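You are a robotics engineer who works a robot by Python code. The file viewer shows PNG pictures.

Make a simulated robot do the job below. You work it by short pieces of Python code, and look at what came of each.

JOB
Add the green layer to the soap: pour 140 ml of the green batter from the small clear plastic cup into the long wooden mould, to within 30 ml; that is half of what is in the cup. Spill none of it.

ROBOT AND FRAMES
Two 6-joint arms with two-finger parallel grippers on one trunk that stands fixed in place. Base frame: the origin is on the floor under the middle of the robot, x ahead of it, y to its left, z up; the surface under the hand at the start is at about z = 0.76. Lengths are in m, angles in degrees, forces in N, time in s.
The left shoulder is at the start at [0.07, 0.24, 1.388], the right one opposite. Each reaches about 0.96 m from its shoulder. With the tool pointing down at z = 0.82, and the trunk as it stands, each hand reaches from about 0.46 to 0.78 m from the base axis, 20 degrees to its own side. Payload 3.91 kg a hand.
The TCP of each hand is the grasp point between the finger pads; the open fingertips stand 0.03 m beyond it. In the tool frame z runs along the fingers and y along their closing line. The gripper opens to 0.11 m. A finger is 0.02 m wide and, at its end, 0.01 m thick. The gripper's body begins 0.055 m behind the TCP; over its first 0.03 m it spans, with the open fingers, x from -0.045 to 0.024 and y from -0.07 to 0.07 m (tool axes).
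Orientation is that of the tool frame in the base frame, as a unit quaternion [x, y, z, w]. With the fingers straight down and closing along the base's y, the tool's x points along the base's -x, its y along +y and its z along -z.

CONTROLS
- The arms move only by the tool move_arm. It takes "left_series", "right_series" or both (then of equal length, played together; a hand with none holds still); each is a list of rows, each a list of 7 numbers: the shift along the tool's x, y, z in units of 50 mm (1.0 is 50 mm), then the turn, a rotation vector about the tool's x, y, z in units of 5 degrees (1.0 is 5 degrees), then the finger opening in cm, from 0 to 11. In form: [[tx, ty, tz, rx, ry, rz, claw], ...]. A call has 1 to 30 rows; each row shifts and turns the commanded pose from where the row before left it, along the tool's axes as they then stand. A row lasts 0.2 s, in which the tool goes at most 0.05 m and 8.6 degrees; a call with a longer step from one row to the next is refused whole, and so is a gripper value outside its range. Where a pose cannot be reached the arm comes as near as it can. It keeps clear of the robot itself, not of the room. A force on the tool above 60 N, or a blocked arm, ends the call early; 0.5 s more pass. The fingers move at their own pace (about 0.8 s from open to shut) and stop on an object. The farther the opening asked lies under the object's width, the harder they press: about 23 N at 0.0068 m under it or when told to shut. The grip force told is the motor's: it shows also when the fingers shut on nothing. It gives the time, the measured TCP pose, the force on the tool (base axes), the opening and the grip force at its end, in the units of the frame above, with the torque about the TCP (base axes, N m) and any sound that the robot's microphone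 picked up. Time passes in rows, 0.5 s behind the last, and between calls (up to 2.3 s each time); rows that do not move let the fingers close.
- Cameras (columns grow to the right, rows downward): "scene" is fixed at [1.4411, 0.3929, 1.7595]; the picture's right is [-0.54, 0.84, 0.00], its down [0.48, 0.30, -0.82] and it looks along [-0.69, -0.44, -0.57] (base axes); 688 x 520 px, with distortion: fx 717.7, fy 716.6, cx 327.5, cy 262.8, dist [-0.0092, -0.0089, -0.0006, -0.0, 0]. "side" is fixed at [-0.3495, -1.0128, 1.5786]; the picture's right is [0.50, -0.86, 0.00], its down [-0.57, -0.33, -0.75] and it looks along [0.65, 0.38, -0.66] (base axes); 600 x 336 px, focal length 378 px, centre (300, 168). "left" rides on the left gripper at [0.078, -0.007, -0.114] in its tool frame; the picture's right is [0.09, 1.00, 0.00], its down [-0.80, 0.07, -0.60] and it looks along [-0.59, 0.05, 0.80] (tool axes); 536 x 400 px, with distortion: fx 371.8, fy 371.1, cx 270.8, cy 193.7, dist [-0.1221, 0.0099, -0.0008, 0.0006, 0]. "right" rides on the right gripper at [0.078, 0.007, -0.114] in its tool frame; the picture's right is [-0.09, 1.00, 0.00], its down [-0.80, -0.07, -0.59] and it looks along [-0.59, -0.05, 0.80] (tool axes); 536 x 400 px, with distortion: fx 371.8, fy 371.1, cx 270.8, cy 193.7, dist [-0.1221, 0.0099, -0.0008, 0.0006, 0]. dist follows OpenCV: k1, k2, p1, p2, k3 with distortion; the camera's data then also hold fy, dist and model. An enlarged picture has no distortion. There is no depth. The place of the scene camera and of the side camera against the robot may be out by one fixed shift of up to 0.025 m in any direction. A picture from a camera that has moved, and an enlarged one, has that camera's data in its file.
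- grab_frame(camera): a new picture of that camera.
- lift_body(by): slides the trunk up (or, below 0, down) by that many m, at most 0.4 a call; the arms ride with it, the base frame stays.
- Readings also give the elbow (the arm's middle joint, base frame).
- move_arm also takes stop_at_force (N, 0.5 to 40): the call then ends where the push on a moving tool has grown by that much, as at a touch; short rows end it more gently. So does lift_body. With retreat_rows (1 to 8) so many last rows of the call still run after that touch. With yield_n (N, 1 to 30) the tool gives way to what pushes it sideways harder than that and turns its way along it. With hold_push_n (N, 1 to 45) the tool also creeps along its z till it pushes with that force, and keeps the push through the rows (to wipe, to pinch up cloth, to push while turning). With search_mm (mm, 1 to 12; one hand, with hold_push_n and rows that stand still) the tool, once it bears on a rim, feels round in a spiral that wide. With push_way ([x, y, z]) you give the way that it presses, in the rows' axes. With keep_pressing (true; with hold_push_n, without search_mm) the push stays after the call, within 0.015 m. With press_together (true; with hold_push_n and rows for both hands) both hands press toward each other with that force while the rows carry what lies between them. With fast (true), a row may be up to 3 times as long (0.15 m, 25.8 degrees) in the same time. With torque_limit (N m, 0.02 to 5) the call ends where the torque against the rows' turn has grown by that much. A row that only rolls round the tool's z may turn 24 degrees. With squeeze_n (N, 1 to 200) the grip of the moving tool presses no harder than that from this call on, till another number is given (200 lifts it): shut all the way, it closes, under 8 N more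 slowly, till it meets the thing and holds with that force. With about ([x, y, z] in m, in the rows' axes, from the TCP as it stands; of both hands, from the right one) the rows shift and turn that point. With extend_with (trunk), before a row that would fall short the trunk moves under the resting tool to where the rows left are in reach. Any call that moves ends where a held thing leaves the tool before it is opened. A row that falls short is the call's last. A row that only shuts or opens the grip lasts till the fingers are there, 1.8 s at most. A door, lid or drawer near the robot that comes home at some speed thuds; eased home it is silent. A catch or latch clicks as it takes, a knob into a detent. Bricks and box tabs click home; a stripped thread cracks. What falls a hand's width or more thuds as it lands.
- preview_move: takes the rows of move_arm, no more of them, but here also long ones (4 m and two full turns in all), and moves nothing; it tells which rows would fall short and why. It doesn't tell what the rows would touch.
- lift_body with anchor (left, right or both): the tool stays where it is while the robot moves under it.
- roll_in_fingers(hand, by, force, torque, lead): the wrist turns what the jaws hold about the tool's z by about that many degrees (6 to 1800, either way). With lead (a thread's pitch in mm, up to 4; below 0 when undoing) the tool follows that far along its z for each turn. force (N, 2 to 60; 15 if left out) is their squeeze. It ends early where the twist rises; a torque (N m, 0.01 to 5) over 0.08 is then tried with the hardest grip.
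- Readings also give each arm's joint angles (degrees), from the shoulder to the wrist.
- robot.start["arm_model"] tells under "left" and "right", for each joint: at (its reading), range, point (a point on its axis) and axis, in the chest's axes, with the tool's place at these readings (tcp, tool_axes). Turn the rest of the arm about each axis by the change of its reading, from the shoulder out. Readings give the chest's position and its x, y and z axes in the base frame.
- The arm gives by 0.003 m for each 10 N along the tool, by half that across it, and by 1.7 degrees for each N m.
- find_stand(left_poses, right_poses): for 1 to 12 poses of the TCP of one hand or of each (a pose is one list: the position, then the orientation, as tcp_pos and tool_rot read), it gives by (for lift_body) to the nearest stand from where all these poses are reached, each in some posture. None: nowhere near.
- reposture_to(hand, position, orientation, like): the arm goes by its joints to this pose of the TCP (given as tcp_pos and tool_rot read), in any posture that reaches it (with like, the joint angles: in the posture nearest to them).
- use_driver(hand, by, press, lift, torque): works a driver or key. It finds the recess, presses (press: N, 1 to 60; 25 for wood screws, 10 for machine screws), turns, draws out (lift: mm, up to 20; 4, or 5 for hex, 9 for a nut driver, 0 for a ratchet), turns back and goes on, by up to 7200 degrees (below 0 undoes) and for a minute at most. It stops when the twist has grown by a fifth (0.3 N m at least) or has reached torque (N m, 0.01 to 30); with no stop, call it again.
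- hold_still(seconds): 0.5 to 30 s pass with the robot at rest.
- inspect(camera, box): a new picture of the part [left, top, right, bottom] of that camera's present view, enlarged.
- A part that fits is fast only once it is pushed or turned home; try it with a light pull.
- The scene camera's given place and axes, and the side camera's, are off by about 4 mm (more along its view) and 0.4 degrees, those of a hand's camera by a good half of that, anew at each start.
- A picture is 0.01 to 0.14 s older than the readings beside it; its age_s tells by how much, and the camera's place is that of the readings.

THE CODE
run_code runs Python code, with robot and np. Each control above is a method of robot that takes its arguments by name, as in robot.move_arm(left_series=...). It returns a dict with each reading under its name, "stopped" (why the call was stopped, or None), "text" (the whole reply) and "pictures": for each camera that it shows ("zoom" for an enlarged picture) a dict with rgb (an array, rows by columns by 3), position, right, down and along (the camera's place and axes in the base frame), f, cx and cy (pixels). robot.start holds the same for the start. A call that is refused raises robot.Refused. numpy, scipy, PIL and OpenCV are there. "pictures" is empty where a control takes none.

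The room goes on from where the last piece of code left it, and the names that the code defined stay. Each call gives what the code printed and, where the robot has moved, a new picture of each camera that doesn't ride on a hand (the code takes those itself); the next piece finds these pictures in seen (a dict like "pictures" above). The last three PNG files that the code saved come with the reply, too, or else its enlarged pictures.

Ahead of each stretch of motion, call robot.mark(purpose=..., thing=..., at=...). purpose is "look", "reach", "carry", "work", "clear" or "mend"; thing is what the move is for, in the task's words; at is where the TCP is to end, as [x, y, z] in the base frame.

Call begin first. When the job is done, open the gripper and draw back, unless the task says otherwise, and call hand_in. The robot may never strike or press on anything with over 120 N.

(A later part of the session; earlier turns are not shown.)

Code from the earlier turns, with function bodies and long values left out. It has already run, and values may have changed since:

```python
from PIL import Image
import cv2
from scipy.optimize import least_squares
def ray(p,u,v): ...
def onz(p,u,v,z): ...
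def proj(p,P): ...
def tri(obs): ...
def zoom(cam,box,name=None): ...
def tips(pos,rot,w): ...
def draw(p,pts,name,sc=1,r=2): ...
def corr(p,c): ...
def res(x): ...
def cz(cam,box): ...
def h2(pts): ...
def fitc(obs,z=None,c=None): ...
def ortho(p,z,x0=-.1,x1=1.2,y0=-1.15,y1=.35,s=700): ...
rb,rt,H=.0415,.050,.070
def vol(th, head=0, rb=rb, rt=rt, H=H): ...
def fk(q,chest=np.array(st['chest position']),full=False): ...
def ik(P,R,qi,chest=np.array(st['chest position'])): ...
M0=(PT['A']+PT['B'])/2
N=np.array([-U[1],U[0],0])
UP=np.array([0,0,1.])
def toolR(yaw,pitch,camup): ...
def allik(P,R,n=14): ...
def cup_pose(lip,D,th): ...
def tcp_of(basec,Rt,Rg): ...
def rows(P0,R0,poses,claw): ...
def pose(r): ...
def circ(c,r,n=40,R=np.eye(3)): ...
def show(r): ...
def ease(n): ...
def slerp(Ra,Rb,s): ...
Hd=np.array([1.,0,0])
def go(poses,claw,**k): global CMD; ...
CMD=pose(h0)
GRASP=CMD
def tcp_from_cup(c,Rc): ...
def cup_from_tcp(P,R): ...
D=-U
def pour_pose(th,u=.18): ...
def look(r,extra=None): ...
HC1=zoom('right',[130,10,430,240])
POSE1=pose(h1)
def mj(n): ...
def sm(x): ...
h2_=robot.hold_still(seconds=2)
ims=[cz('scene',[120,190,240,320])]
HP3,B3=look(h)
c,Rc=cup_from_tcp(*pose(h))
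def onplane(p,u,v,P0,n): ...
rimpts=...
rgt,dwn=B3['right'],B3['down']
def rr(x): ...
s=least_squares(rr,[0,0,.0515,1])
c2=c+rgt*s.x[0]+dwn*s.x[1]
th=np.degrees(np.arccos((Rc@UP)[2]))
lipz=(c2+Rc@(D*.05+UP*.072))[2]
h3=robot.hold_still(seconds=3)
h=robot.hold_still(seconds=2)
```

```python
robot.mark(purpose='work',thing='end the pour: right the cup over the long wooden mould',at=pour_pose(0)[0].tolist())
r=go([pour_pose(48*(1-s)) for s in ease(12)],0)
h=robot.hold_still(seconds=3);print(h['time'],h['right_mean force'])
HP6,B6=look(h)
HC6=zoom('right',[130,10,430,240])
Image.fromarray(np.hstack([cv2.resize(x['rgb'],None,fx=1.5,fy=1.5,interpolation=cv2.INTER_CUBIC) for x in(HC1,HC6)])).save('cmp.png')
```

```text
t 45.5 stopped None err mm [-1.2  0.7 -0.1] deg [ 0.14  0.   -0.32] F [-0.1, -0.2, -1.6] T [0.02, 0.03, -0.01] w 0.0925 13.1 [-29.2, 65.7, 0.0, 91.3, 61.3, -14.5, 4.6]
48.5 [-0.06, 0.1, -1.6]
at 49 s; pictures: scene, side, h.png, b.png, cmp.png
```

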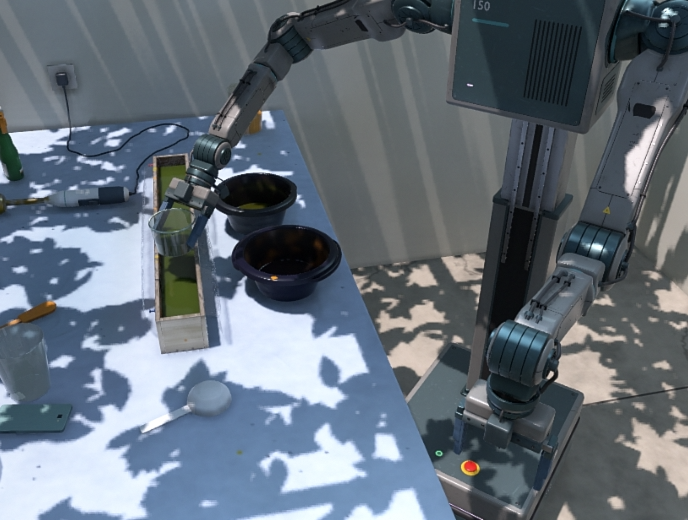

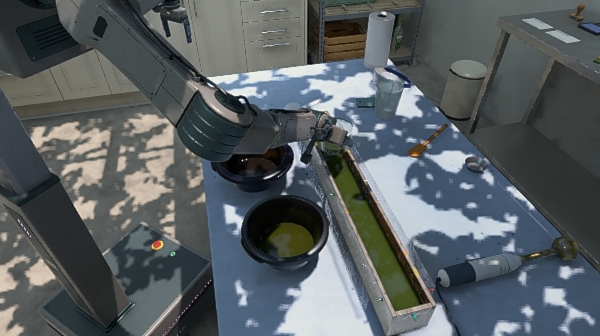

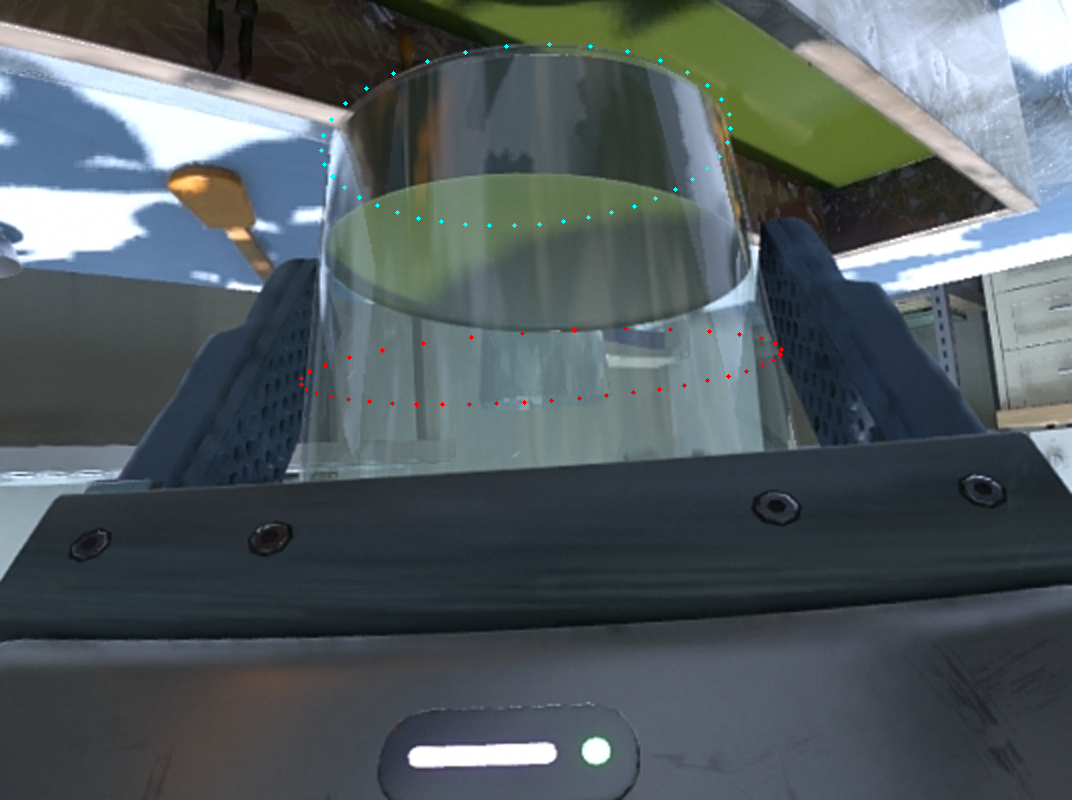

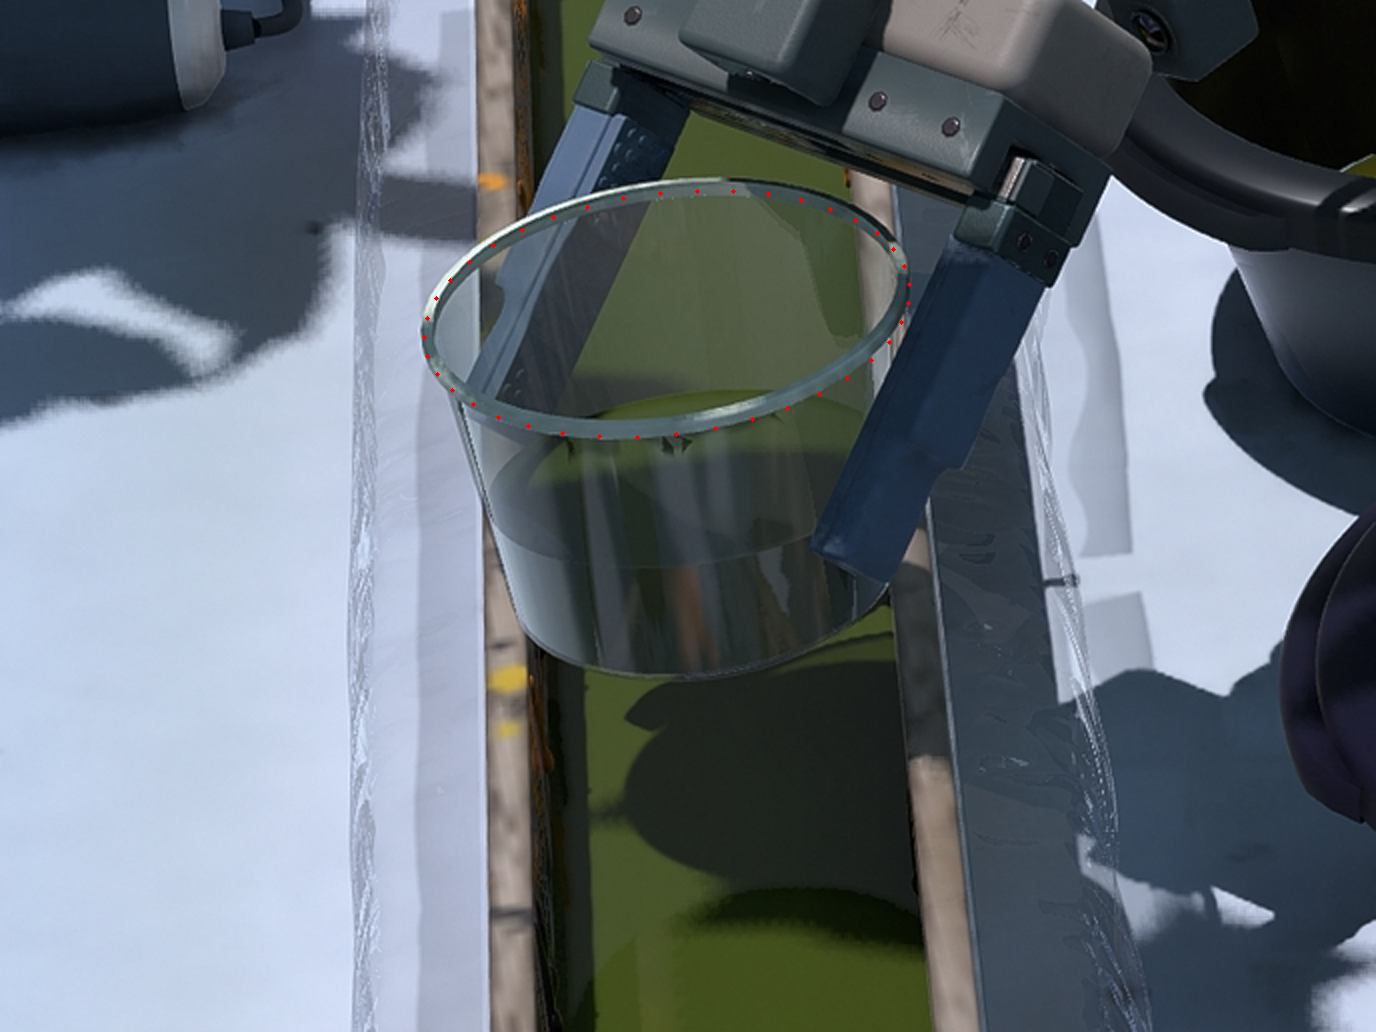

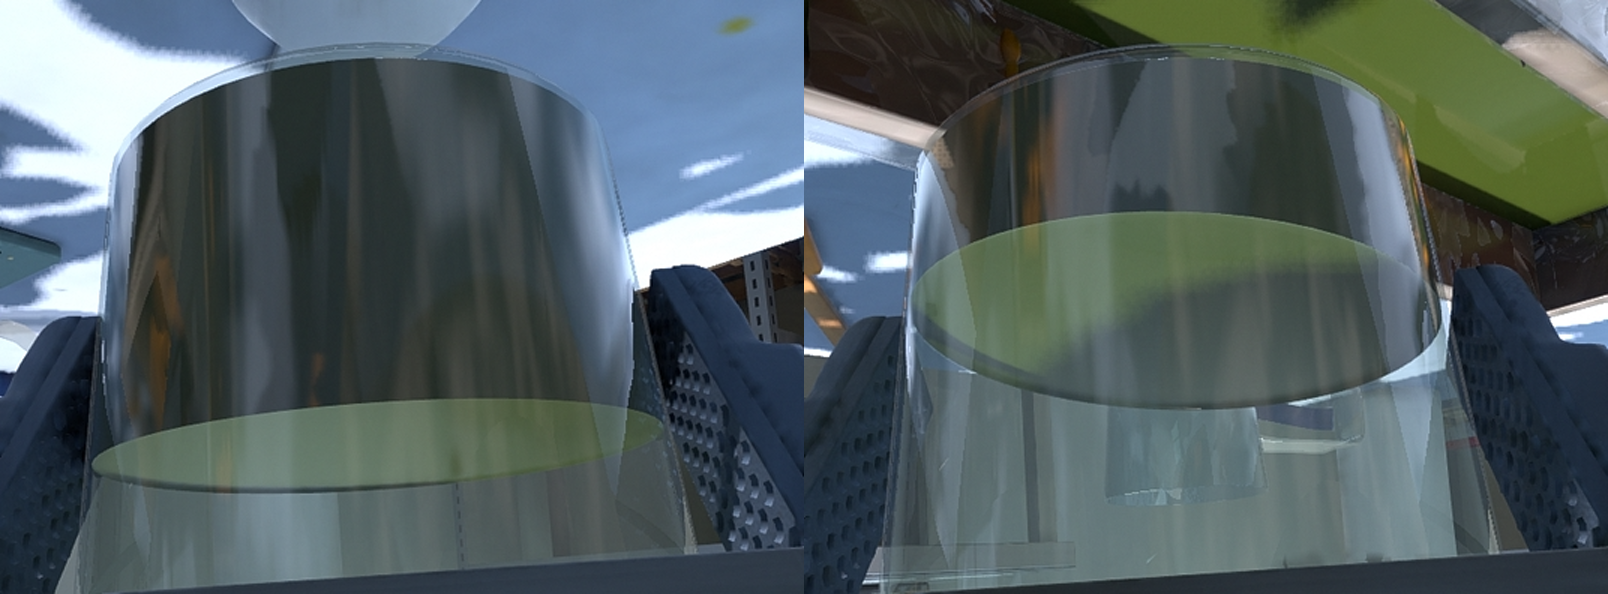

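```python
def level(p,ps,surf,floor):
    c,Rc=cup_from_tcp(*ps);a=np.linspace(0,2*np.pi,1500)
    def curve(x,kind):
        cx,cy,z0,hh,sx,sy,r0=x;k=.1214
        if kind: 
            g=sx*np.cos(a)+sy*np.sin(a);rr=(r0+k*hh)/(1-k*g);z=hh+g*rr
        else: rr=r0+0*a;z=0*a
        return proj(p,c+(Rc@np.stack([cx+rr*np.cos(a),cy+rr*np.sin(a),z0+z])).T)
    def f(x):
        out=[x[0]/.001]
        for kind,pts in((1,surf),(0,floor)):
            C=curve(x,kind)
            for q in pts:
                q=np.array(q)/1.5;i=np.argmin(np.linalg.norm(C[:-1]-q,axis=1));t=C[i+1]-C[i];t/=np.linalg.norm(t);d=q-C[i];out.append(t[0]*d[1]-t[1]*d[0])
        return out
    best=min((least_squares(f,[0,0,.002,h0,0,0,.0405],x_scale=[.001,.001,.001,.001,.02,.02,.001]) for h0 in(.023,.044)),key=lambda s:s.cost)
    x=best.x;r0=x[6];r1=r0+.1214*x[3];V=np.pi/3*x[3]*(r0*r0+r0*r1+r1*r1)*1e6
    print(x,np.abs(best.fun).max().round(1),V);return V
fl=[(375,57),(250,75),(500,72),(170,108),(570,104)]
V1=level(HC1,POSE1,[(92,467),(200,428),(350,404),(500,399),(620,408),(666,428),(600,455),(450,481),(270,492),(150,486)],fl)
V2=level(HC6,pose(h),[(u-804,v) for u,v in[(911,298),(960,250),(1050,221),(1150,211),(1300,226),(1400,264),(1441,310),(1390,370),(1300,400),(1190,409),(1050,391),(960,353)]],fl)
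print('poured',280*(1-V2/V1))
```

```text
[-0.      0.0015  0.0001  0.0463 -0.0063 -0.0048  0.0398] 1.6 264.7200301221019
[-0.      0.0005  0.0001  0.0146 -0.7062  0.1201  0.0395] 2.9 74.63992295128905
poured 201.05176772335207
at 49 s; pictures: none, as the robot has not moved
```

```python
import inspect as _i
def level2(p,ps,near,far,floor):
    c,Rc=cup_from_tcp(*ps);k=.1214
    def hit(u,v,n,P0):
        return Rc.T@(onplane(p,u/1.5,v/1.5,c+Rc@P0,Rc@n)-c)
    def f(x):
        cx,cy,z0,hh,sx,sy,r0=x;out=[cx]
        for u,v in near+far:
            q=hit(u,v,np.array([-sx,-sy,1]),np.array([cx,cy,z0+hh]));out.append(np.hypot(q[0]-cx,q[1]-cy)-r0-k*(q[2]-z0))
        for u,v in floor:
            q=hit(u,v,UP,np.array([0,0,z0]));out.append(np.hypot(q[0]-cx,q[1]-cy)-r0)
        return np.array(out)*1000
    s=least_squares(f,[0,.001,0,.025,0,0,.04],bounds=([-.005,-.005,-.005,0,-.2,-.2,.03],[.005,.005,.005,.06,.2,.2,.05]),x_scale=[.001,.001,.001,.001,.02,.02,.001])
    x=s.x;r0=x[6];r1=r0+k*x[3];V=np.pi/3*x[3]*(r0*r0+r0*r1+r1*r1)*1e6;print(x,np.abs(s.fun).max().round(2),V);return V
V2=level2(HC6,pose(h),[(u-804,v) for u,v in[(911,298),(960,250),(1050,221),(1150,211),(1300,226),(1400,264),(1441,310),(1390,370),(1300,400),(1190,409),(1050,391),(960,353)]],[],fl)
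print('poured',280*(1-V2/V1))
```

```text
[-0.      0.0006 -0.0004  0.0259  0.1021  0.0874  0.0388] 1.04 132.79866211432008
poured 139.5360336924308
at 49 s; pictures: none, as the robot has not moved
```

```python
Pset=GRASP[0]+np.array([-.005,.007,.0003]);Rset=GRASP[1]
robot.mark(purpose='carry',thing='small clear plastic cup back to its place',at=Pset.tolist())
P0,R0=CMD;n=27;poses=[]
for i in range(1,n+1):
    a=sm(i/19);b=sm((i-13)/14)
    P=P0+(Pset-P0)*a;P[2]=P0[2]+.008*sm(i/6)*(1-b)+(Pset[2]-P0[2])*b
    poses.append((P,slerp(R0,Rset,a)))
for P,R in poses[10:20]:
    c,_=cup_from_tcp(P,R);print(c.round(3),'gap to mould side',(-(c-M0)@N-.05-.053).round(3))
r=go(poses,0)
hh=robot.hold_still(seconds=.5);print(hh['right_mean force'])
_=look(hh)
```

```text
[ 0.573 -0.428  0.88 ] gap to mould side -0.03
[ 0.585 -0.403  0.88 ] gap to mould side -0.021
[ 0.596 -0.381  0.88 ] gap to mould side -0.013
[ 0.607 -0.36   0.878] gap to mould side -0.005
[ 0.616 -0.341  0.873] gap to mould side 0.001
[ 0.623 -0.326  0.866] gap to mould side 0.007
[ 0.629 -0.314  0.856] gap to mould side 0.011
[ 0.633 -0.307  0.845] gap to mould side 0.014
[ 0.634 -0.304  0.833] gap to mould side 0.015
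[ 0.634 -0.304  0.82 ] gap to mould side 0.015
t 54.9 stopped None err mm [0.8 1.3 0.2] deg [ 0.09  0.11 -0.21] F [0.5, 0.1, -1.5] T [0.0, 0.02, -0.02] w 0.0925 13.0 [4.4, 7.4, 0.0, 81.5, 8.8, -39.0, -1.8]
[-0.13, 0.1, -1.41]
at 55 s; pictures: scene, side, h.png, b.png
```

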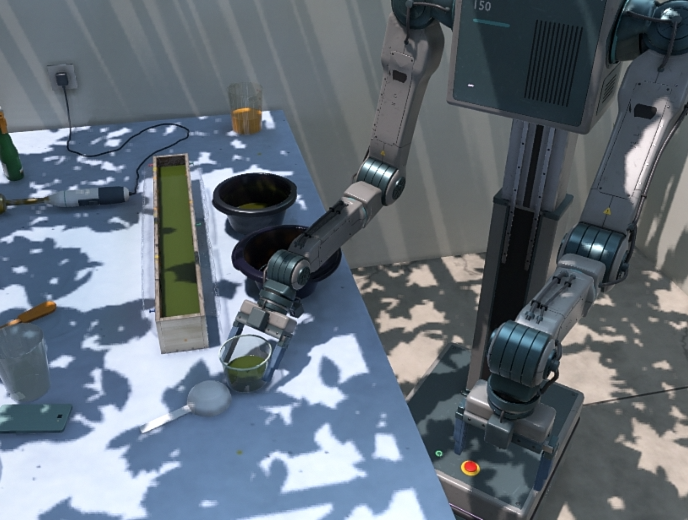

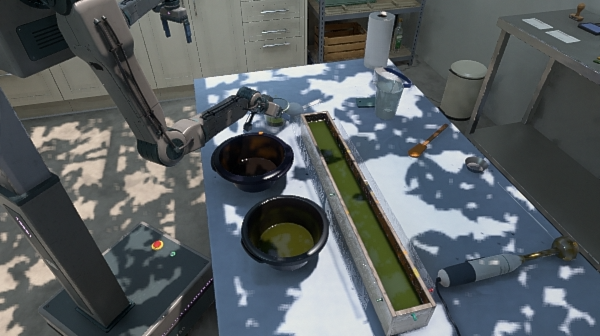

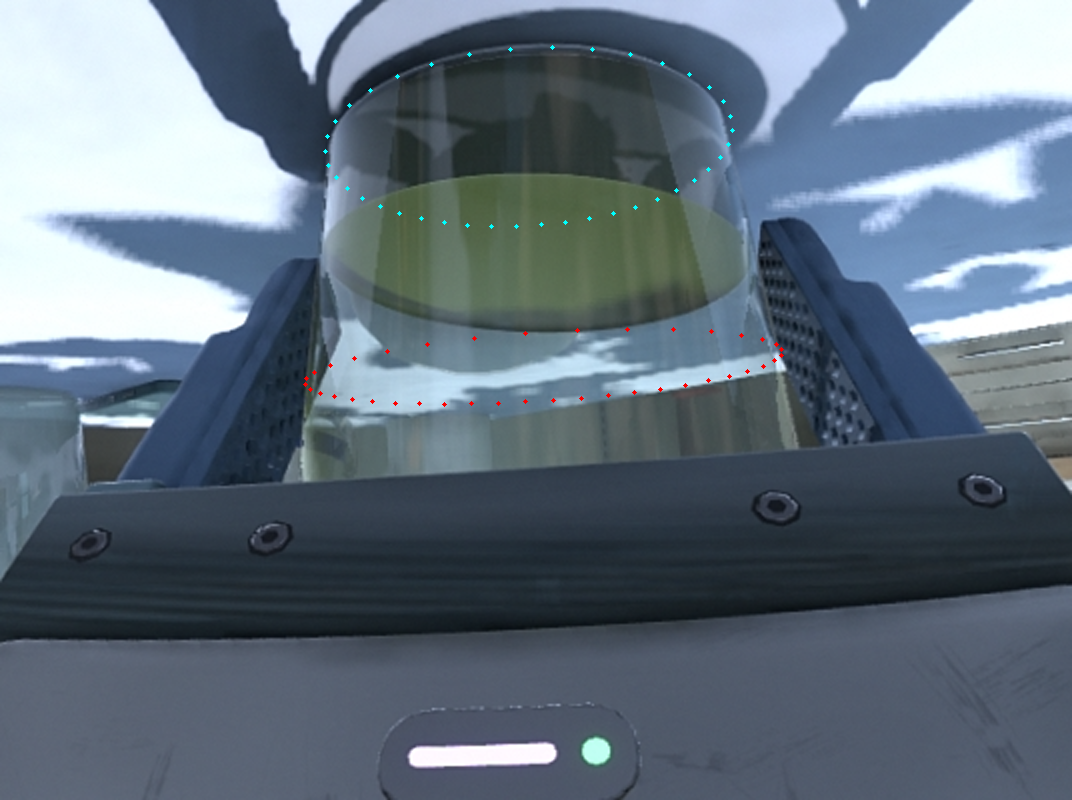

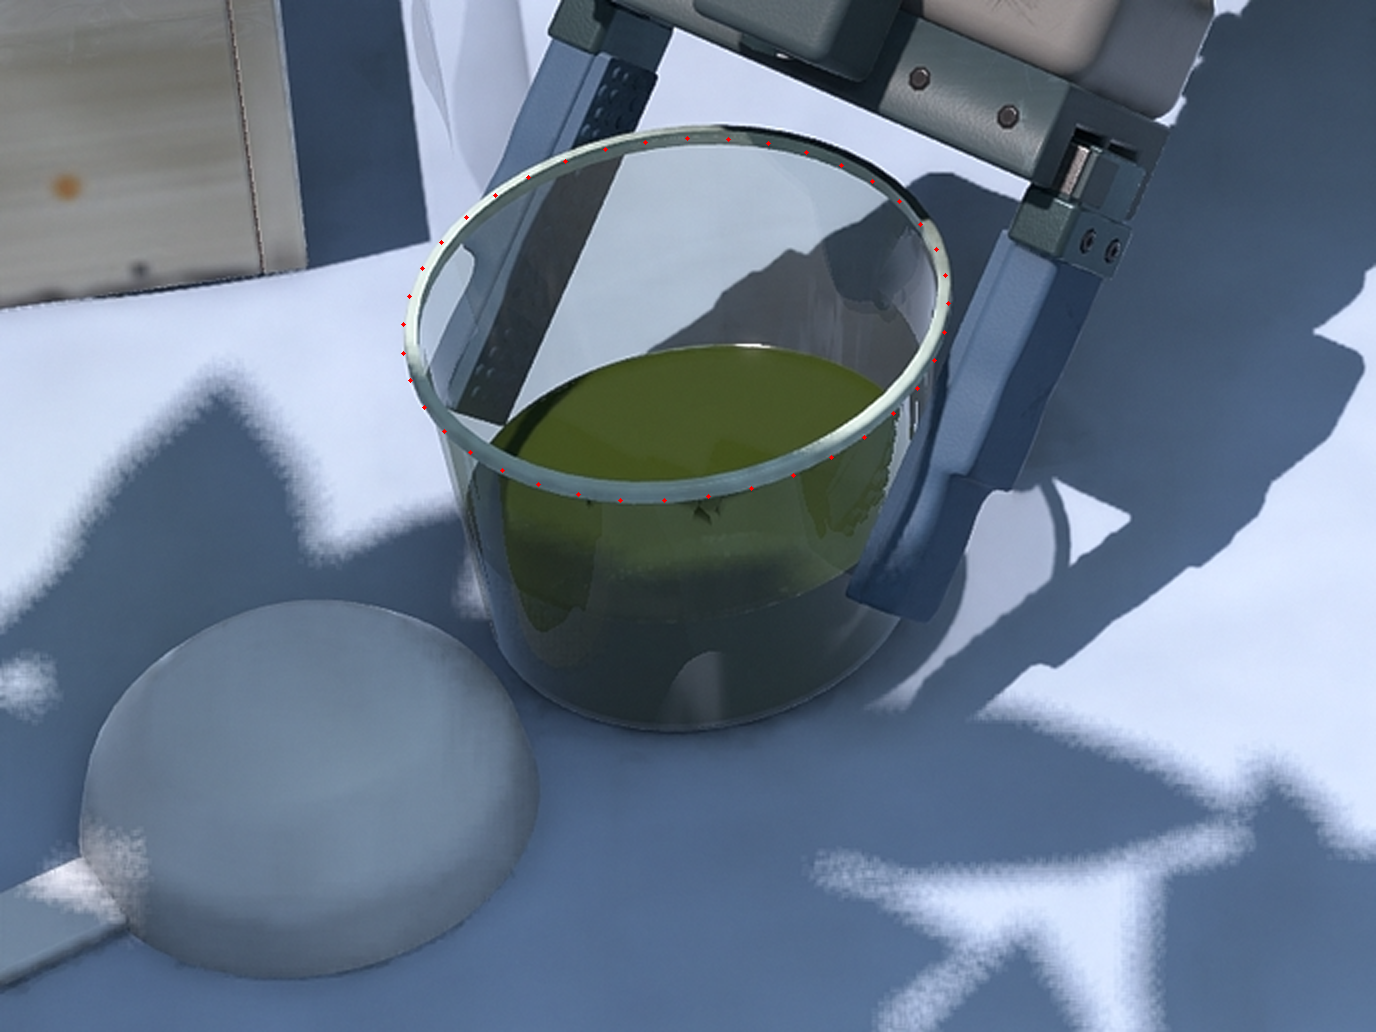

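```python
P0=CMD[0]-UP*.0012;R0=CMD[1]
r=go([(P0,R0)]*3,0);print(r.get('right_mean force'))
Pend=P0-Hd*.075+UP*.15
robot.mark(purpose='clear',thing='small clear plastic cup',at=Pend.tolist())
r=go([(P0,R0)],11)
if r['right_grip_width']>.107:
    Pc=P0-Hd*.055+UP*.04
    r=go([((1-s)**2*P0+2*s*(1-s)*Pc+s*s*Pend,R0) for s in ease(11)],11)
e1=cz('scene',[110,140,350,440]);e2=cz('scene',[200,325,285,400]);e3=cz('side',[240,85,460,336])
```

```text
t 56.0 stopped None err mm [0.6 1.2 0.7] deg [-0.01  0.11 -0.26] F [0.2, 0.4, -0.8] T [0.01, 0.04, -0.03] w 0.0925 12.9 [4.4, 7.5, 0.0, 81.3, 8.9, -38.9, -1.8]
[0.27, 0.08, -0.36]
t 56.8 stopped None err mm [-0.1  1.6 -1. ] deg [-0.01  0.21 -0.26] F [-0.6, 0.3, 0.5] T [-0.01, -0.01, 0.02] w 0.1099 0.0 [4.5, 7.4, 0.0, 81.2, 8.8, -38.9, -1.8]
t 59.4 stopped None err mm [ 1.3  2.1 -0.2] deg [ 0.09  0.21 -0.21] F [1.0, -0.8, -0.1] T [0.0, -0.01, 0.03] w 0.1099 0.0 [-4.4, 12.7, 0.0, 114.2, 8.9, -62.4, 5.9]
at 59 s; pictures: scene, side, 087_zoom.png, 088_zoom.png, 089_zoom.png
```

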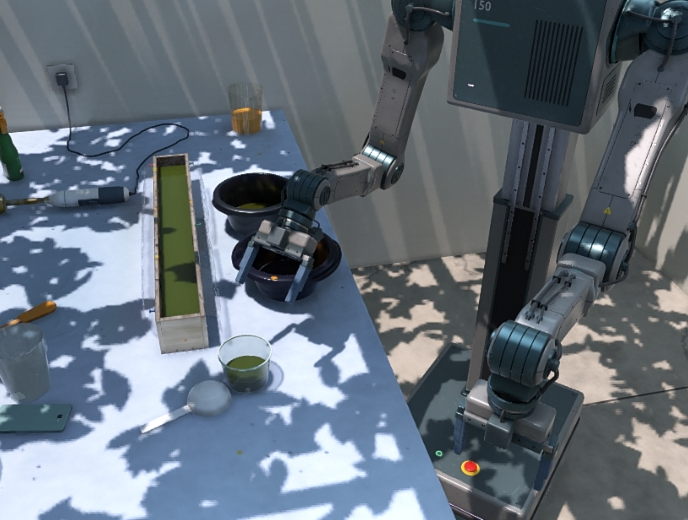

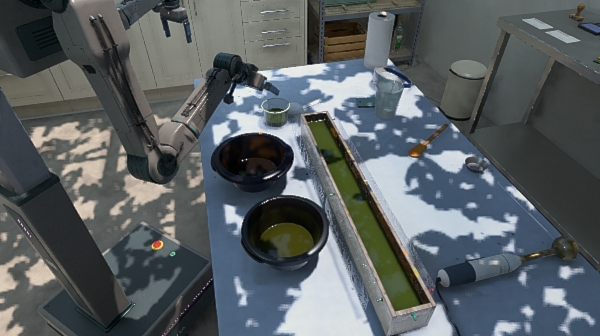

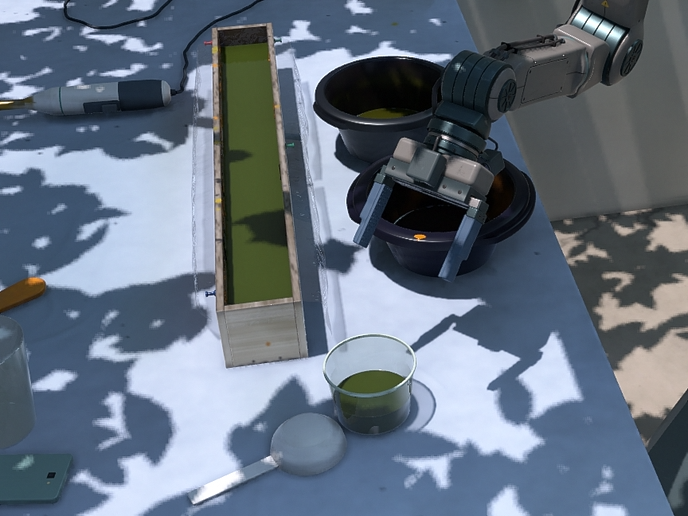

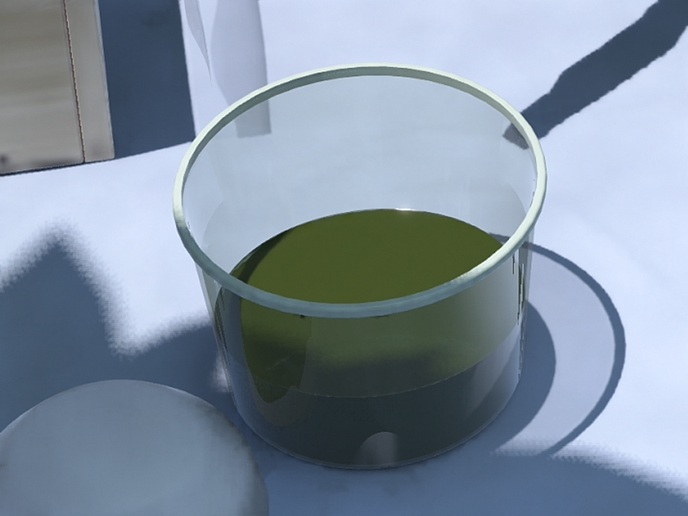

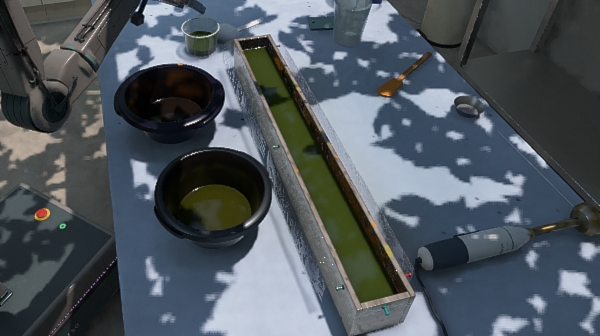

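Request:
hand_in()

```text
Handed in.
```

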